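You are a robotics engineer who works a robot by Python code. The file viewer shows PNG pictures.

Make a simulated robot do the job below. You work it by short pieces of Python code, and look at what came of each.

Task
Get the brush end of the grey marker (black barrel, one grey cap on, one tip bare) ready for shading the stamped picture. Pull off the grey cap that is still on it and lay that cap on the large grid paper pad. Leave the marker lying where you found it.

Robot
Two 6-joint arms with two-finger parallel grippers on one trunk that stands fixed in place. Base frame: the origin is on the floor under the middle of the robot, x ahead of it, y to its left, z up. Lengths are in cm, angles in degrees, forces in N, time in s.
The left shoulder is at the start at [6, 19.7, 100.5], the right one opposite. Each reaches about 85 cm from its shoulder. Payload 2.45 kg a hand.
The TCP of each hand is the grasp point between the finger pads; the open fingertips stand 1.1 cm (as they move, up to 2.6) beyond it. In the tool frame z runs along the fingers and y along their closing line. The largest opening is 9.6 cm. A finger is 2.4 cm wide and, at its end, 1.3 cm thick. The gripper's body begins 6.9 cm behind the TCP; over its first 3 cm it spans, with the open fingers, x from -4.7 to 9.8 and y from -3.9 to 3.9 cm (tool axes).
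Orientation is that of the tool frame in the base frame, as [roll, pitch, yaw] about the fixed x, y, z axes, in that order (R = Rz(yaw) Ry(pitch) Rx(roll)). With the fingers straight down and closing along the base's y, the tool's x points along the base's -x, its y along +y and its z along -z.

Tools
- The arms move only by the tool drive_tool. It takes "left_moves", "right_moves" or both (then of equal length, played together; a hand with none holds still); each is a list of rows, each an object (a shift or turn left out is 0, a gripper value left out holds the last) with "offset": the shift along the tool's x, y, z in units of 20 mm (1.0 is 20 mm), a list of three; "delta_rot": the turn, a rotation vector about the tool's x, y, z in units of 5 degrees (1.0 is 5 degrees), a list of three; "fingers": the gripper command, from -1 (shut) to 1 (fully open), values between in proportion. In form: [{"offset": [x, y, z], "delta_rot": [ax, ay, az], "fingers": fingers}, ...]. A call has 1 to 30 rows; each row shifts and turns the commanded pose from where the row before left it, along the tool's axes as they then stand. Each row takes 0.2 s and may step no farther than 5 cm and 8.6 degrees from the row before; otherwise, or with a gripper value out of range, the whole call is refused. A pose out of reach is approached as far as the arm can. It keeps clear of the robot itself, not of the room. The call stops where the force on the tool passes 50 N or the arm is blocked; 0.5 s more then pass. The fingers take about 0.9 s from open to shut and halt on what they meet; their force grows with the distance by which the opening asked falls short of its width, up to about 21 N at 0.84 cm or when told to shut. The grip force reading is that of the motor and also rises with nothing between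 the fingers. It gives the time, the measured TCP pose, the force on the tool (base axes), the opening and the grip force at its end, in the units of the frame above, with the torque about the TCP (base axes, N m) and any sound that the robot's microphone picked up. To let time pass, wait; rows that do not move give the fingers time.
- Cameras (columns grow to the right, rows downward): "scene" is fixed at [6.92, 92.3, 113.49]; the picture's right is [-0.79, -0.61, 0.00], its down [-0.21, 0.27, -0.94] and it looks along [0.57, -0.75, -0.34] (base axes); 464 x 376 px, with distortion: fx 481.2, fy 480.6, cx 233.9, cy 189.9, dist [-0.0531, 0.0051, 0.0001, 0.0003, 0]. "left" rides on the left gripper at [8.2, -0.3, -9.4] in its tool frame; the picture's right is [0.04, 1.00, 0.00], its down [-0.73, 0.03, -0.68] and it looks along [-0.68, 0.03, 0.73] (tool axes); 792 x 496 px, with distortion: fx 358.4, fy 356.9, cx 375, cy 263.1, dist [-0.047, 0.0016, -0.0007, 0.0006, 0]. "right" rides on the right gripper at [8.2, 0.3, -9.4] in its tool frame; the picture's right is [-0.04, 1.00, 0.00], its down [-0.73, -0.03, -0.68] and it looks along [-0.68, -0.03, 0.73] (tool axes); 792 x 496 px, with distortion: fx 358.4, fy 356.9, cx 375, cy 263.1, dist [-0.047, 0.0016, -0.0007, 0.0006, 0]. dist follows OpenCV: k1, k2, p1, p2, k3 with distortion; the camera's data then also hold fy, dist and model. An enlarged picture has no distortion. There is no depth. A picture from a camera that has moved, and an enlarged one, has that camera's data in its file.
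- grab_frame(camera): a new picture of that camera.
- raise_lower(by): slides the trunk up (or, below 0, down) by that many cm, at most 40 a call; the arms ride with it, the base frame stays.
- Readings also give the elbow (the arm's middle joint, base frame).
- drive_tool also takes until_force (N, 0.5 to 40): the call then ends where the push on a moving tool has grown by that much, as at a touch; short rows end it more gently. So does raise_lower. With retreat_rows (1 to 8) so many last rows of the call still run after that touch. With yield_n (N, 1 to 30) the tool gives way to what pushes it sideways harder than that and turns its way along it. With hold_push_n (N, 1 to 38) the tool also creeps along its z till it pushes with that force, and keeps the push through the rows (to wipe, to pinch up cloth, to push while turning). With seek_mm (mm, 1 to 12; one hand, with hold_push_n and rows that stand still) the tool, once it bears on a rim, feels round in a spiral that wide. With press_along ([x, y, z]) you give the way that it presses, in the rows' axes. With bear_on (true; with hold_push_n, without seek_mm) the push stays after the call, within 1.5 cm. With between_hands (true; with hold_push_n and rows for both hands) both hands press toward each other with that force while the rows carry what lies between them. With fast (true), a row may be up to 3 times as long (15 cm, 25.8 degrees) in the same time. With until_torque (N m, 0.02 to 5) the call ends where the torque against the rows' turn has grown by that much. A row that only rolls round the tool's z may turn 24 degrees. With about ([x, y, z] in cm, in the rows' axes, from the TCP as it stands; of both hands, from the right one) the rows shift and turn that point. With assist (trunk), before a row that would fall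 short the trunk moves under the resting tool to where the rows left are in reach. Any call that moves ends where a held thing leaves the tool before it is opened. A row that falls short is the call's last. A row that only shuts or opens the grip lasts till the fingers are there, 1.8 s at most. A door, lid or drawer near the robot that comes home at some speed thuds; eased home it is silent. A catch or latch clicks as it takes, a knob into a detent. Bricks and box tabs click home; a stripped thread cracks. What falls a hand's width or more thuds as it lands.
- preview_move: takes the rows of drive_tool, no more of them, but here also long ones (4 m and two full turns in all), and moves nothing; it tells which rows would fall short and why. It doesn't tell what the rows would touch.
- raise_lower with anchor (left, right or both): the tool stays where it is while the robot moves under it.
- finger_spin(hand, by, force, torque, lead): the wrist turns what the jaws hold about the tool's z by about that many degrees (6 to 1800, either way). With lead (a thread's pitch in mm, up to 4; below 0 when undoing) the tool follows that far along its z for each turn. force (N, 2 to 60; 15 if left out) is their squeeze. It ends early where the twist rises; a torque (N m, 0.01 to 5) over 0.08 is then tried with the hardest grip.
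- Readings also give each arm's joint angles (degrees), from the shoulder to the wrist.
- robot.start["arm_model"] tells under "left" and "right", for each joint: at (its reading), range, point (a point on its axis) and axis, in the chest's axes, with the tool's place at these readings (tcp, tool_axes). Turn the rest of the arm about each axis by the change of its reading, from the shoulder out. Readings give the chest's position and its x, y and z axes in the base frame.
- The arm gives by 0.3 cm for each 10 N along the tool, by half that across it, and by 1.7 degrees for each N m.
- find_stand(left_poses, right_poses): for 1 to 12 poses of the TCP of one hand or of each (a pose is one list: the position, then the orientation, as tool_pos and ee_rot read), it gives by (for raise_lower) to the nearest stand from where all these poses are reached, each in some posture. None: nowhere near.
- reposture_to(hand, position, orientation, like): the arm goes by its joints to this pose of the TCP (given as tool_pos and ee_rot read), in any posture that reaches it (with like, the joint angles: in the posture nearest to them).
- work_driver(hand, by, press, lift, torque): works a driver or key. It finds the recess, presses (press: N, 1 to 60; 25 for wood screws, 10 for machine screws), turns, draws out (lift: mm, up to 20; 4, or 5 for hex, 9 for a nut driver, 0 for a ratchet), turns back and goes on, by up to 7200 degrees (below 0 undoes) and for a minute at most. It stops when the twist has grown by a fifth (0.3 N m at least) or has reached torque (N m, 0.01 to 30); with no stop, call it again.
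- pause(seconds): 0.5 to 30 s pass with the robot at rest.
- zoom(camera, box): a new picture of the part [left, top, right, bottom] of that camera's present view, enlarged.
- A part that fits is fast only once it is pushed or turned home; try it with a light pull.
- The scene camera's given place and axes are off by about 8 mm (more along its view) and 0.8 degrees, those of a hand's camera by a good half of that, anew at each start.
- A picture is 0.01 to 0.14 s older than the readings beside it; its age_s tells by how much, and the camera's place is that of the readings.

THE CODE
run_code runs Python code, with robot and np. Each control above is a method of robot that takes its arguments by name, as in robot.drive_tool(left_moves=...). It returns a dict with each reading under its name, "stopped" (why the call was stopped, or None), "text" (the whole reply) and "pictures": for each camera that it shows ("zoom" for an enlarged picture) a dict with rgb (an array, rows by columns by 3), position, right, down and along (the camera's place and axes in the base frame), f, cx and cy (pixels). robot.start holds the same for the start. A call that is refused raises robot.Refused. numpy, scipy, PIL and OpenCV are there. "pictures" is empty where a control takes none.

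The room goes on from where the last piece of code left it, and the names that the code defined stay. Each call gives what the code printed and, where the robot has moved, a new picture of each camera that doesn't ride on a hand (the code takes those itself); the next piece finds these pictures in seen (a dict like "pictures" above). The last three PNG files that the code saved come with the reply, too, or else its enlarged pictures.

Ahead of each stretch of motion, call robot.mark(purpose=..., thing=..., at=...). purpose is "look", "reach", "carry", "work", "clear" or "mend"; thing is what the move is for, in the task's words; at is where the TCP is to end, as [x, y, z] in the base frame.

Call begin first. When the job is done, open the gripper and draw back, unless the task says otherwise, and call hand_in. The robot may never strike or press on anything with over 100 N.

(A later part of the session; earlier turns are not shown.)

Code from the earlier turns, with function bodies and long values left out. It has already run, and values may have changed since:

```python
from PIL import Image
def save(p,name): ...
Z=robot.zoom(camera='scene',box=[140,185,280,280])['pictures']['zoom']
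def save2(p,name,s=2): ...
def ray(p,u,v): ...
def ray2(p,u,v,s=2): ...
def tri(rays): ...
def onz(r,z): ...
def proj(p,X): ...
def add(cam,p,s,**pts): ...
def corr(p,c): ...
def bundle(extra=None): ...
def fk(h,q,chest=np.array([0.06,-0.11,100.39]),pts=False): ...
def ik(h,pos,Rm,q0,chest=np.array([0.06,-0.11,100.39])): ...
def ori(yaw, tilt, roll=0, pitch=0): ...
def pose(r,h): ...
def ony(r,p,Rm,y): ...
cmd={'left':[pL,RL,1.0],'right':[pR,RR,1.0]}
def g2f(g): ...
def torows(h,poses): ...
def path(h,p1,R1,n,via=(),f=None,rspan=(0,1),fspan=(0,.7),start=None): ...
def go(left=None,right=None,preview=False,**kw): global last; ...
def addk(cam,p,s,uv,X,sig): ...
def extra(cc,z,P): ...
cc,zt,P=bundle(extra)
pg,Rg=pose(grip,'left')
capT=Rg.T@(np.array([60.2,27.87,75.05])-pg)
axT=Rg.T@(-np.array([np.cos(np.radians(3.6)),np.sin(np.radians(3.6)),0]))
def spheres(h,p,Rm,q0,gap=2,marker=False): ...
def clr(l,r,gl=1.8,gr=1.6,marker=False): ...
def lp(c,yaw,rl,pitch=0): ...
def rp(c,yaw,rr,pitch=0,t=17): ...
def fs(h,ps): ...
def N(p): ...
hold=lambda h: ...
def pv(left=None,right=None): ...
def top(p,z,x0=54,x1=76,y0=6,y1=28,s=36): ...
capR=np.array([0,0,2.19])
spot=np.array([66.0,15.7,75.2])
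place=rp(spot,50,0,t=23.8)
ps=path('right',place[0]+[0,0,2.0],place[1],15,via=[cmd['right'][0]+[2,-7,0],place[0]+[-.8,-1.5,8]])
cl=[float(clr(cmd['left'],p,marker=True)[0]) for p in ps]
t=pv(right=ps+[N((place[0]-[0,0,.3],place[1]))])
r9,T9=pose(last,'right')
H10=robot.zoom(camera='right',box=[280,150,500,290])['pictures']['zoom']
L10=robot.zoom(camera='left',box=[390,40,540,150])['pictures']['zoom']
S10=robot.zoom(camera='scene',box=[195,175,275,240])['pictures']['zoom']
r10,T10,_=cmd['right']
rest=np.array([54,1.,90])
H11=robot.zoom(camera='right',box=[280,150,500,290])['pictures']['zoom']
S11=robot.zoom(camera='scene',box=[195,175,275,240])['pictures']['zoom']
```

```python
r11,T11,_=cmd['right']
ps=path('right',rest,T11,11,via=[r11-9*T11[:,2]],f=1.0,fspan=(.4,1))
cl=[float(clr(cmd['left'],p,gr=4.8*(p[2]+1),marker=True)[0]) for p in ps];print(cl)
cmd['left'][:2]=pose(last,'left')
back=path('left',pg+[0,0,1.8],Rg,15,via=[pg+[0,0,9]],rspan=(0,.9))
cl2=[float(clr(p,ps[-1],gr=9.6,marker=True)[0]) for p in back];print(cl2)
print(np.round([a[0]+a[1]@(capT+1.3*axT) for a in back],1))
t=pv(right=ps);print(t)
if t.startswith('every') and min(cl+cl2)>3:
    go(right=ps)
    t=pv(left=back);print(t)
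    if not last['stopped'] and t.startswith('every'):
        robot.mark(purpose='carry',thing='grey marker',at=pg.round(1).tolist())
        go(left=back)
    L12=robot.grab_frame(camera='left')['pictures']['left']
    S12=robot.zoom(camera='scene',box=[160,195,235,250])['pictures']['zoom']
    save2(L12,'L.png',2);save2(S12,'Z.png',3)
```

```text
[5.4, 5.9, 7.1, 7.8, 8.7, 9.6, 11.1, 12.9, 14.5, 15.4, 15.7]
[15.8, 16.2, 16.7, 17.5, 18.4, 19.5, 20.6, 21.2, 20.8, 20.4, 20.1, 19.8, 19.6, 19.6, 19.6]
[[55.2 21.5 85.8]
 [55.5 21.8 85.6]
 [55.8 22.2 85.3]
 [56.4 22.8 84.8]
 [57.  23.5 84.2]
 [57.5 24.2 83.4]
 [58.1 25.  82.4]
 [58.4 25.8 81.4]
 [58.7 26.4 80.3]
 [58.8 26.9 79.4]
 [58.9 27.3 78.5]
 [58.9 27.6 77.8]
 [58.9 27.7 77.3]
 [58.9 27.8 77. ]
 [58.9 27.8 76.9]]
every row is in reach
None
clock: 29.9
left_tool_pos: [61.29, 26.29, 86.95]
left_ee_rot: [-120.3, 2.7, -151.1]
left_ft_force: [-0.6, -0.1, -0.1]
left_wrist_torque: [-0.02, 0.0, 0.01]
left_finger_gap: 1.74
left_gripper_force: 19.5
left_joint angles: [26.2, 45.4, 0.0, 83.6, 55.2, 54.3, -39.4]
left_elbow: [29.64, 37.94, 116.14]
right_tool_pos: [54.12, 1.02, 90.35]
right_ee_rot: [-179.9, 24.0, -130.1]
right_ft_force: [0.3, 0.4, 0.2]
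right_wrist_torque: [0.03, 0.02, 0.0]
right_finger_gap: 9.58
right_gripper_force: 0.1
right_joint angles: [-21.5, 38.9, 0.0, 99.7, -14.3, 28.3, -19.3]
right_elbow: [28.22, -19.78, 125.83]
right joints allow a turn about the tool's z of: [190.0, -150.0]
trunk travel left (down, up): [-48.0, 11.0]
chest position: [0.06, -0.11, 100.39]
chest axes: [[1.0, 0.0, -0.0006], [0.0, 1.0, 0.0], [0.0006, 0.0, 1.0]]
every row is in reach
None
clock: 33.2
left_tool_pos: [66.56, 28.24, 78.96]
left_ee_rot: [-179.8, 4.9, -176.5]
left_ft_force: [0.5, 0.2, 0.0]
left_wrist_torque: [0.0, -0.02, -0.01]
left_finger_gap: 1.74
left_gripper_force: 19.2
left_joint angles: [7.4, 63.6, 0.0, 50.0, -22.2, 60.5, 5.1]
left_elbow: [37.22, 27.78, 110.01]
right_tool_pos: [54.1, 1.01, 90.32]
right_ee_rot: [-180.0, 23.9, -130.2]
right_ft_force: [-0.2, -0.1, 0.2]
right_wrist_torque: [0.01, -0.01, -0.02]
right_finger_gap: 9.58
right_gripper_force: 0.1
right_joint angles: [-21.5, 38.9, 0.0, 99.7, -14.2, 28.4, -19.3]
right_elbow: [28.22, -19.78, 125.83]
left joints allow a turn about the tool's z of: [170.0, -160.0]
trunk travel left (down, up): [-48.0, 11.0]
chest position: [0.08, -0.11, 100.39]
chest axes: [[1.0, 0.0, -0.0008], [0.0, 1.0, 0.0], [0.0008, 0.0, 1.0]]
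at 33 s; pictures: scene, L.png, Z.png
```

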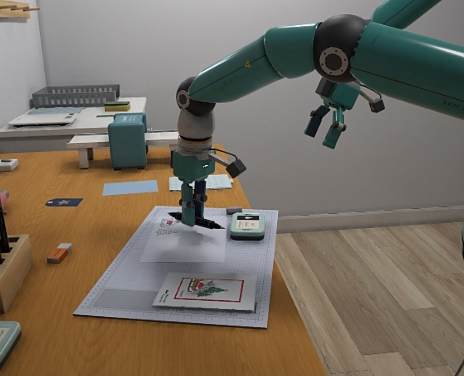

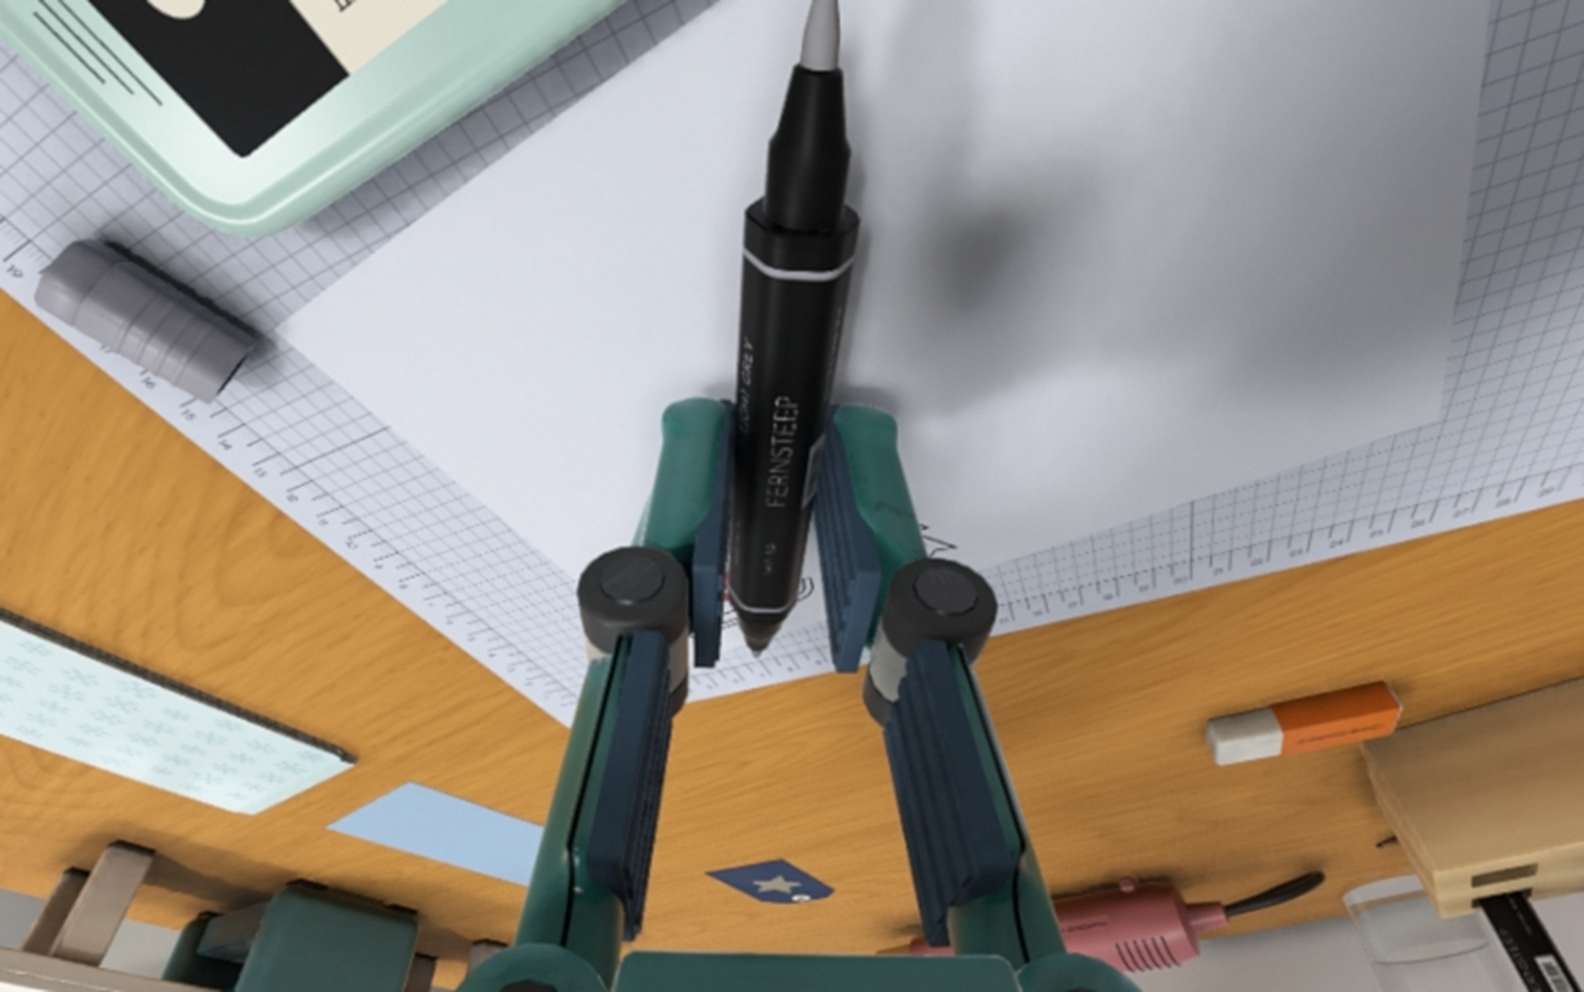

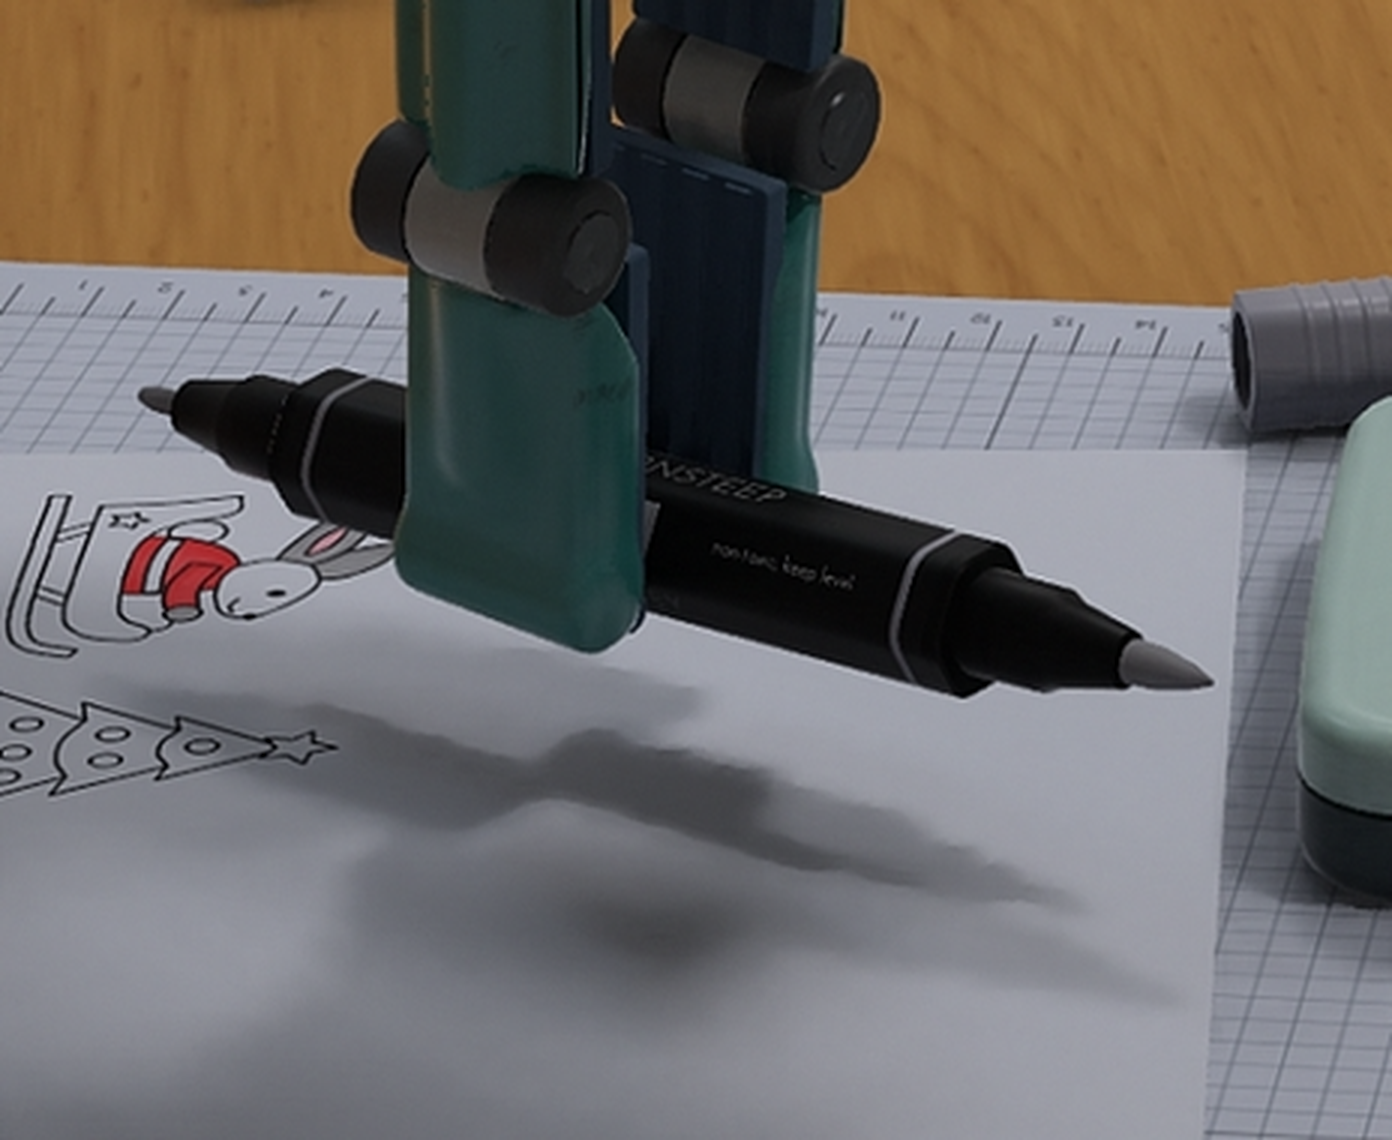

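```python
cmd['left'][:2]=pose(last,'left')
go(left=[(pg+[0,0,d],Rg,-1) for d in (1.55,1.1,.7,.4,.22,.1,.03)],until_force=2.5)
S13=robot.zoom(camera='scene',box=[160,195,235,250])['pictures']['zoom']
save2(S13,'Z.png',3)
```

```text
None
clock: 34.8
left_tool_pos: [66.52, 28.24, 77.28]
left_ee_rot: [-179.7, 4.9, -176.5]
left_ft_force: [-0.2, 0.4, -0.7]
left_wrist_torque: [-0.02, 0.0, 0.0]
left_finger_gap: 1.74
left_gripper_force: 18.6
left_joint angles: [8.1, 64.9, 0.0, 50.6, -22.6, 58.5, 5.5]
left_elbow: [37.45, 27.68, 109.13]
right_tool_pos: [54.1, 1.01, 90.33]
right_ee_rot: [-180.0, 23.9, -130.2]
right_ft_force: [0.0, 0.0, -0.1]
right_wrist_torque: [0.02, 0.0, 0.02]
right_finger_gap: 9.58
right_gripper_force: 0.0
right_joint angles: [-21.5, 38.9, 0.0, 99.7, -14.2, 28.4, -19.3]
right_elbow: [28.22, -19.78, 125.83]
left joints allow a turn about the tool's z of: [170.0, -160.0]
trunk travel left (down, up): [-48.0, 11.0]
chest position: [0.07, -0.11, 100.39]
chest axes: [[1.0, 0.0, -0.0007], [0.0, 1.0, 0.0], [0.0007, 0.0, 1.0]]
at 35 s; pictures: scene, Z.png
```

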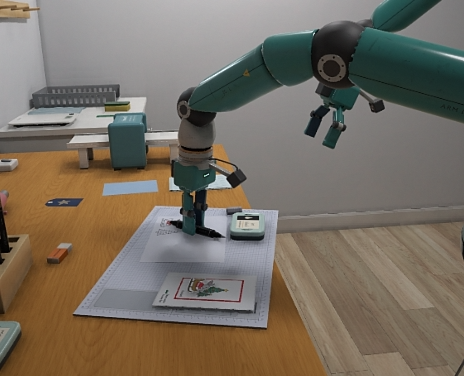

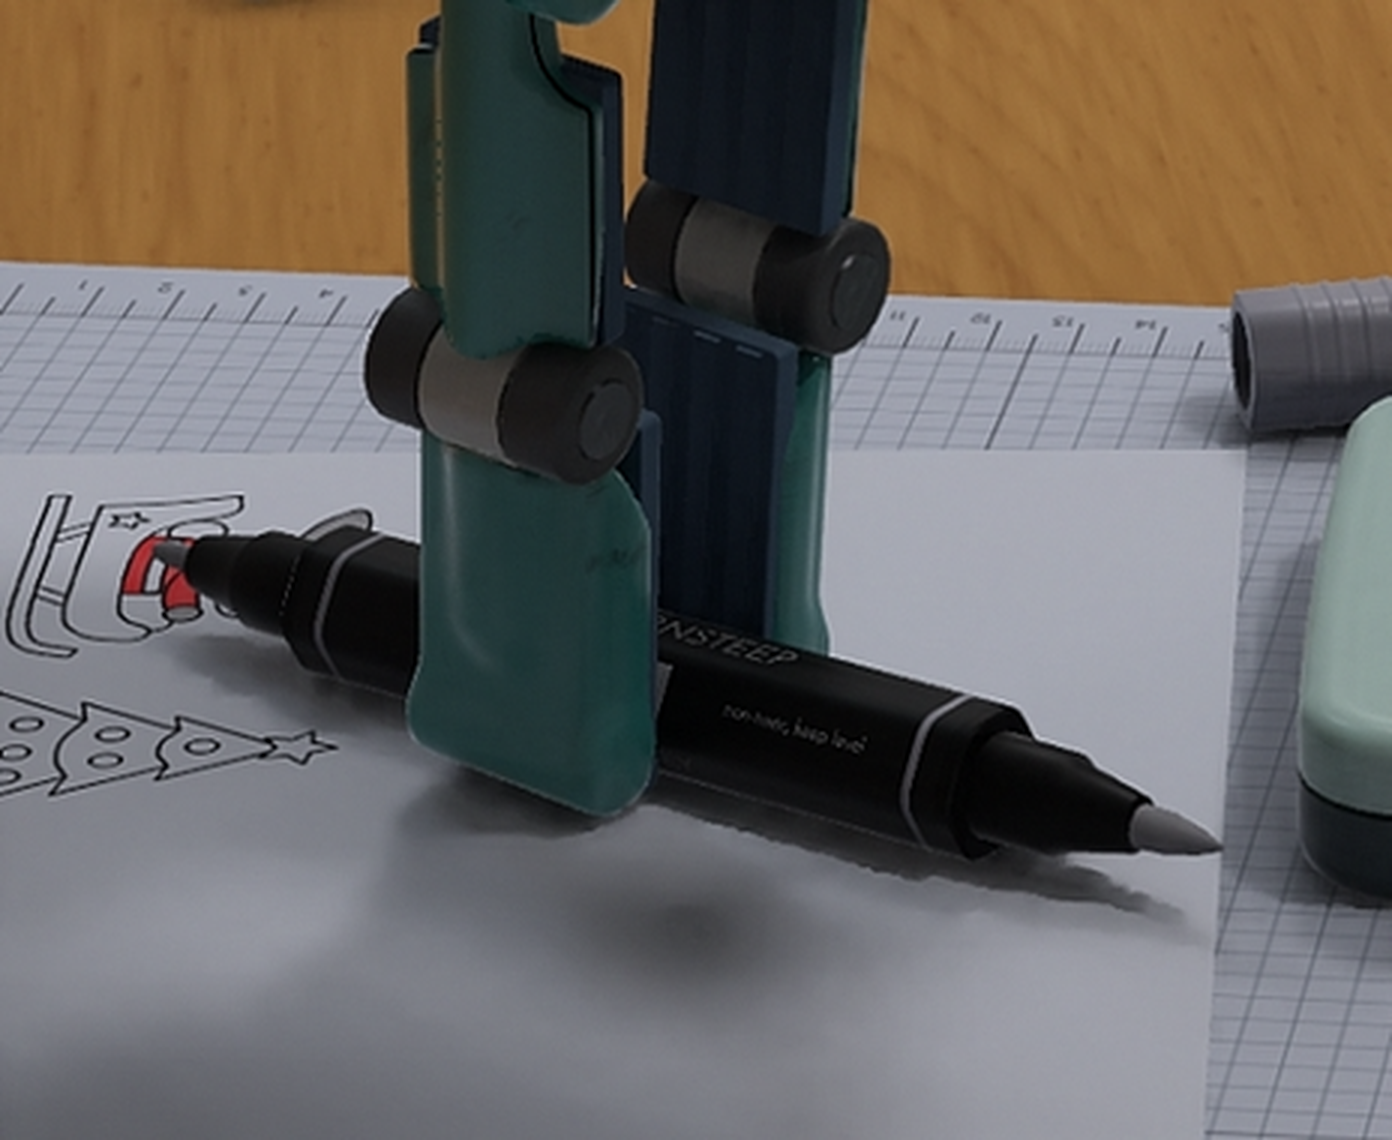

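```python
p13,R13,_=cmd['left']
end=np.array([57,31,95.])
robot.mark(purpose='clear',thing='grey marker',at=end.tolist())
op=[(p13+[0,0,z],R13,g2f(gp)) for z,gp in ((0,2.3),(0.02,2.9),(.06,3.4))]
ps=op+path('left',end,R13,11,via=[p13+[0,0,11]],f=1.0,fspan=(.1,.9),start=op[-1])
go(left=ps)
L14=robot.grab_frame(camera='left')['pictures']['left']
R14=robot.grab_frame(camera='right')['pictures']['right']
S14=robot.zoom(camera='scene',box=[140,185,280,280])['pictures']['zoom']
save2(L14,'L.png',2);save2(R14,'R.png',2)
im=Image.fromarray(np.hstack([Z['rgb'],S14['rgb']]));im.resize((im.width*2,im.height*2),Image.LANCZOS).save('Z.png')
```

```text
None
clock: 39.0
left_tool_pos: [56.96, 30.85, 95.1]
left_ee_rot: [-179.8, 4.6, -176.5]
left_ft_force: [0.4, 0.1, 0.1]
left_wrist_torque: [0.0, -0.02, 0.01]
left_finger_gap: 9.6
left_gripper_force: 0.1
left_joint angles: [5.4, 33.3, 0.0, 76.6, -21.7, 64.8, 5.7]
left_elbow: [27.3, 30.57, 124.18]
right_tool_pos: [54.09, 1.01, 90.33]
right_ee_rot: [-180.0, 23.9, -130.2]
right_ft_force: [0.3, 0.2, -0.2]
right_wrist_torque: [-0.01, 0.01, -0.03]
right_finger_gap: 9.58
right_gripper_force: 0.0
right_joint angles: [-21.5, 38.9, 0.0, 99.7, -14.2, 28.4, -19.3]
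right_elbow: [28.22, -19.78, 125.83]
left joints allow a turn about the tool's z of: [170.0, -160.0]
trunk travel left (down, up): [-48.0, 11.0]
chest position: [0.07, -0.11, 100.39]
chest axes: [[1.0, 0.0, -0.0006], [0.0, 1.0, 0.0], [0.0006, 0.0, 1.0]]
at 39 s; pictures: scene, L.png, R.png, Z.png
```

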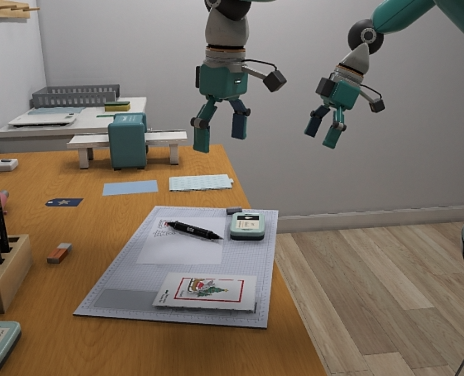

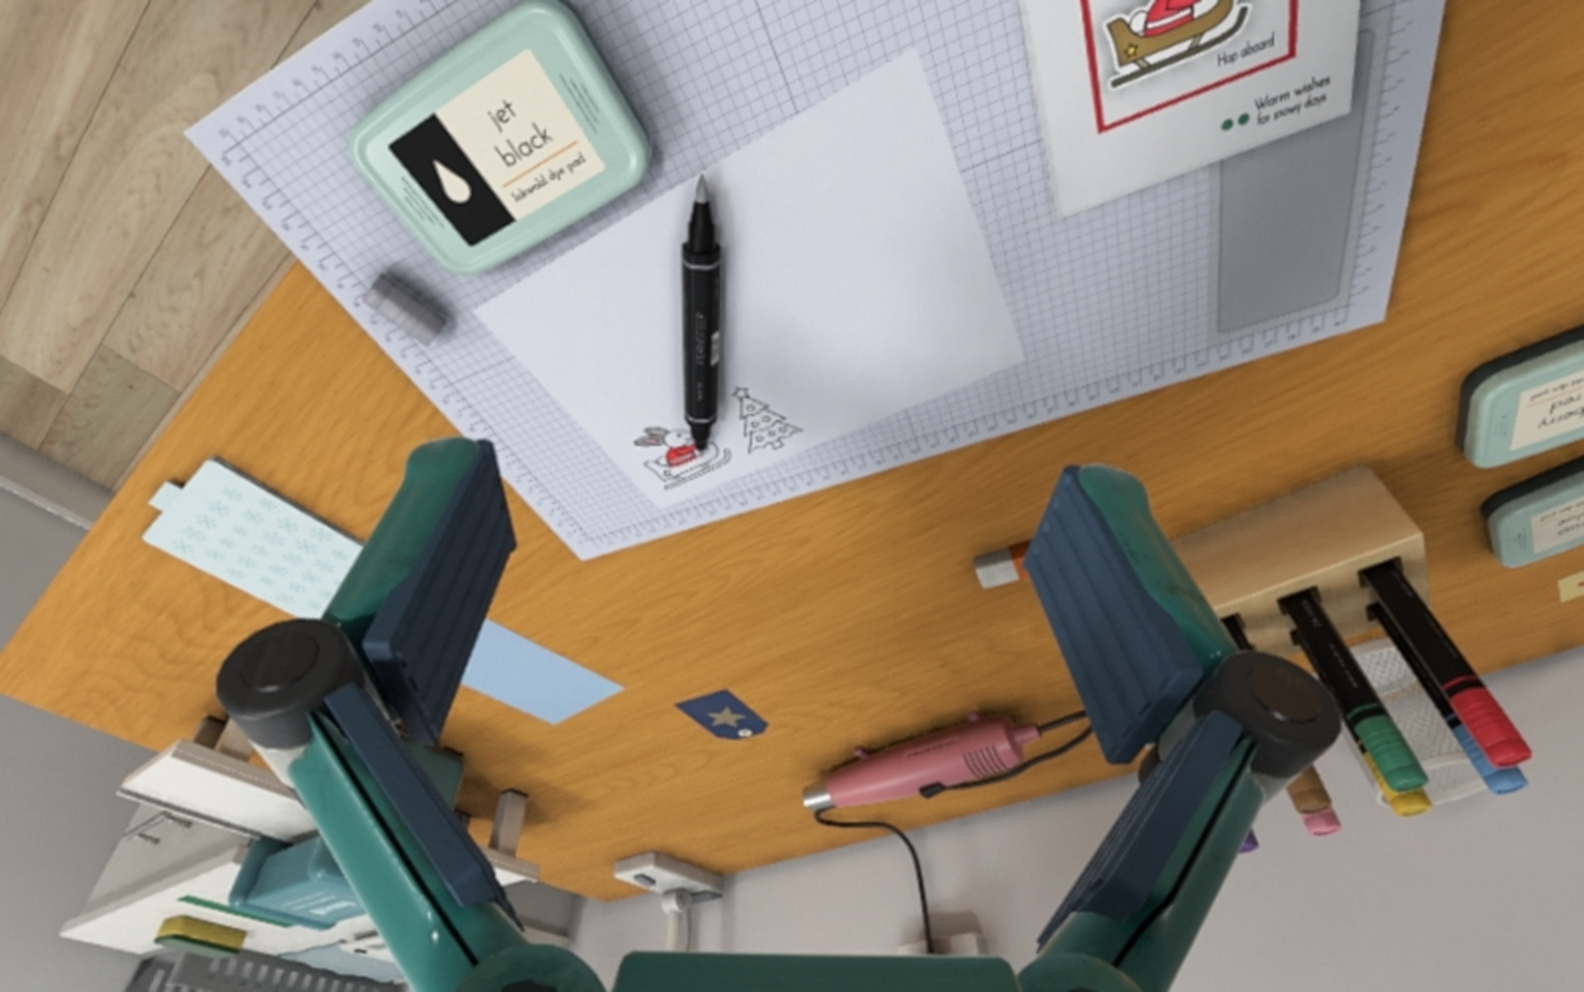

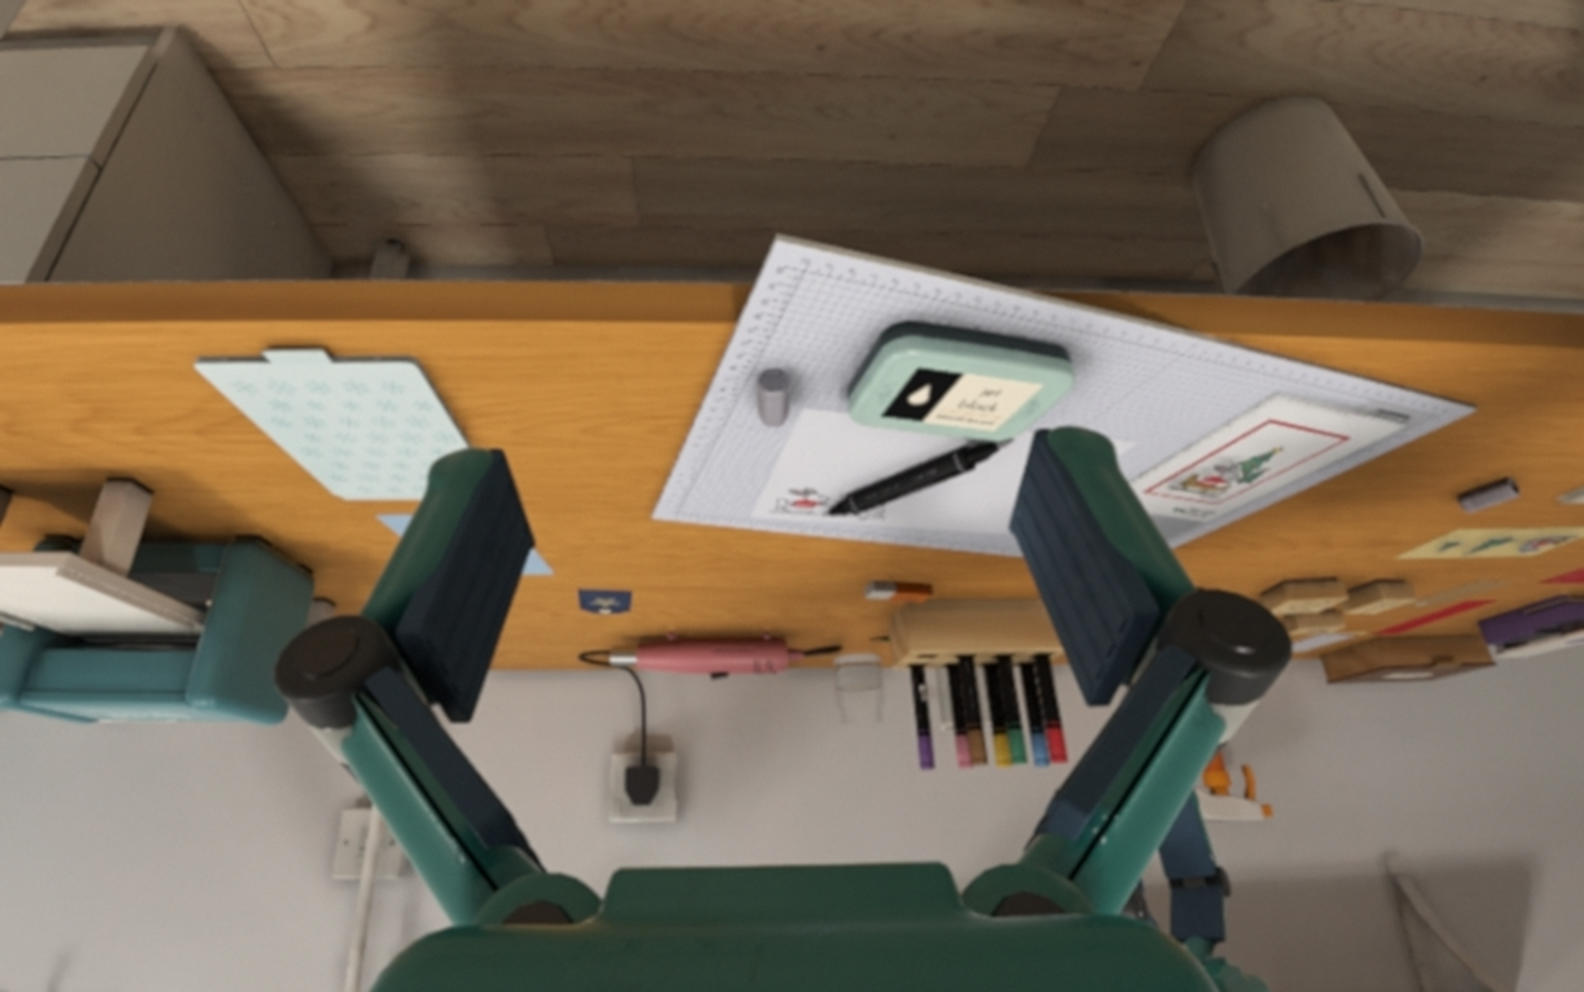

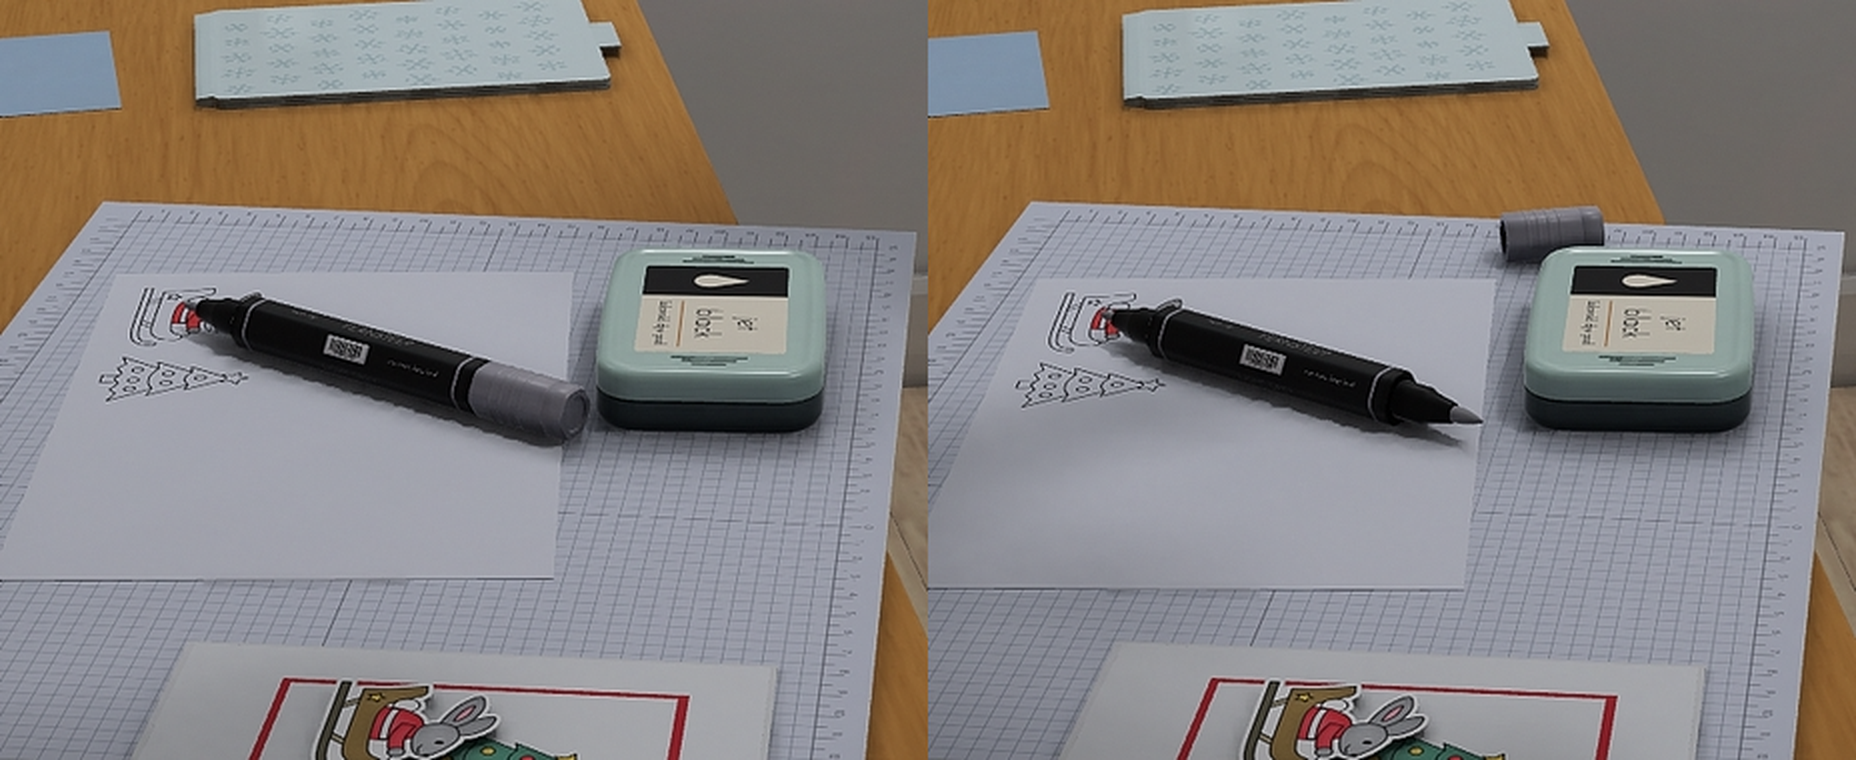

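```python
q=corr(S14,cc['scene'])
for n,a,b,z in (('barcode',(345,350),(1262-928,357),75.45),('ring',(457,385),(1375-928,392),75.4),('star',(236,379),(1155-928,385),74.27)):
    print(n,(onz(ray2(q,*b),z)-onz(ray2(q,*a),z)).round(2))
cp,e=tri([ray2(corr(L14,cc['left']),405,308),ray2(corr(R14,cc['right']),773,398)])
print('cap',cp,e,'from pad edge',(cp-P['c1'])[:2]@[-.505,.863])
```

```text
barcode [-0.08  0.57  0.  ]
ring [-0.08  0.55  0.  ]
star [-0.09  0.47  0.  ]
cap [66.14 16.02 74.89] [0.1, 0.1] from pad edge 2.997079960852916
at 39 s; pictures: none, as the robot has not moved
```

Request:
hand_in()

```text
Handed in.
```

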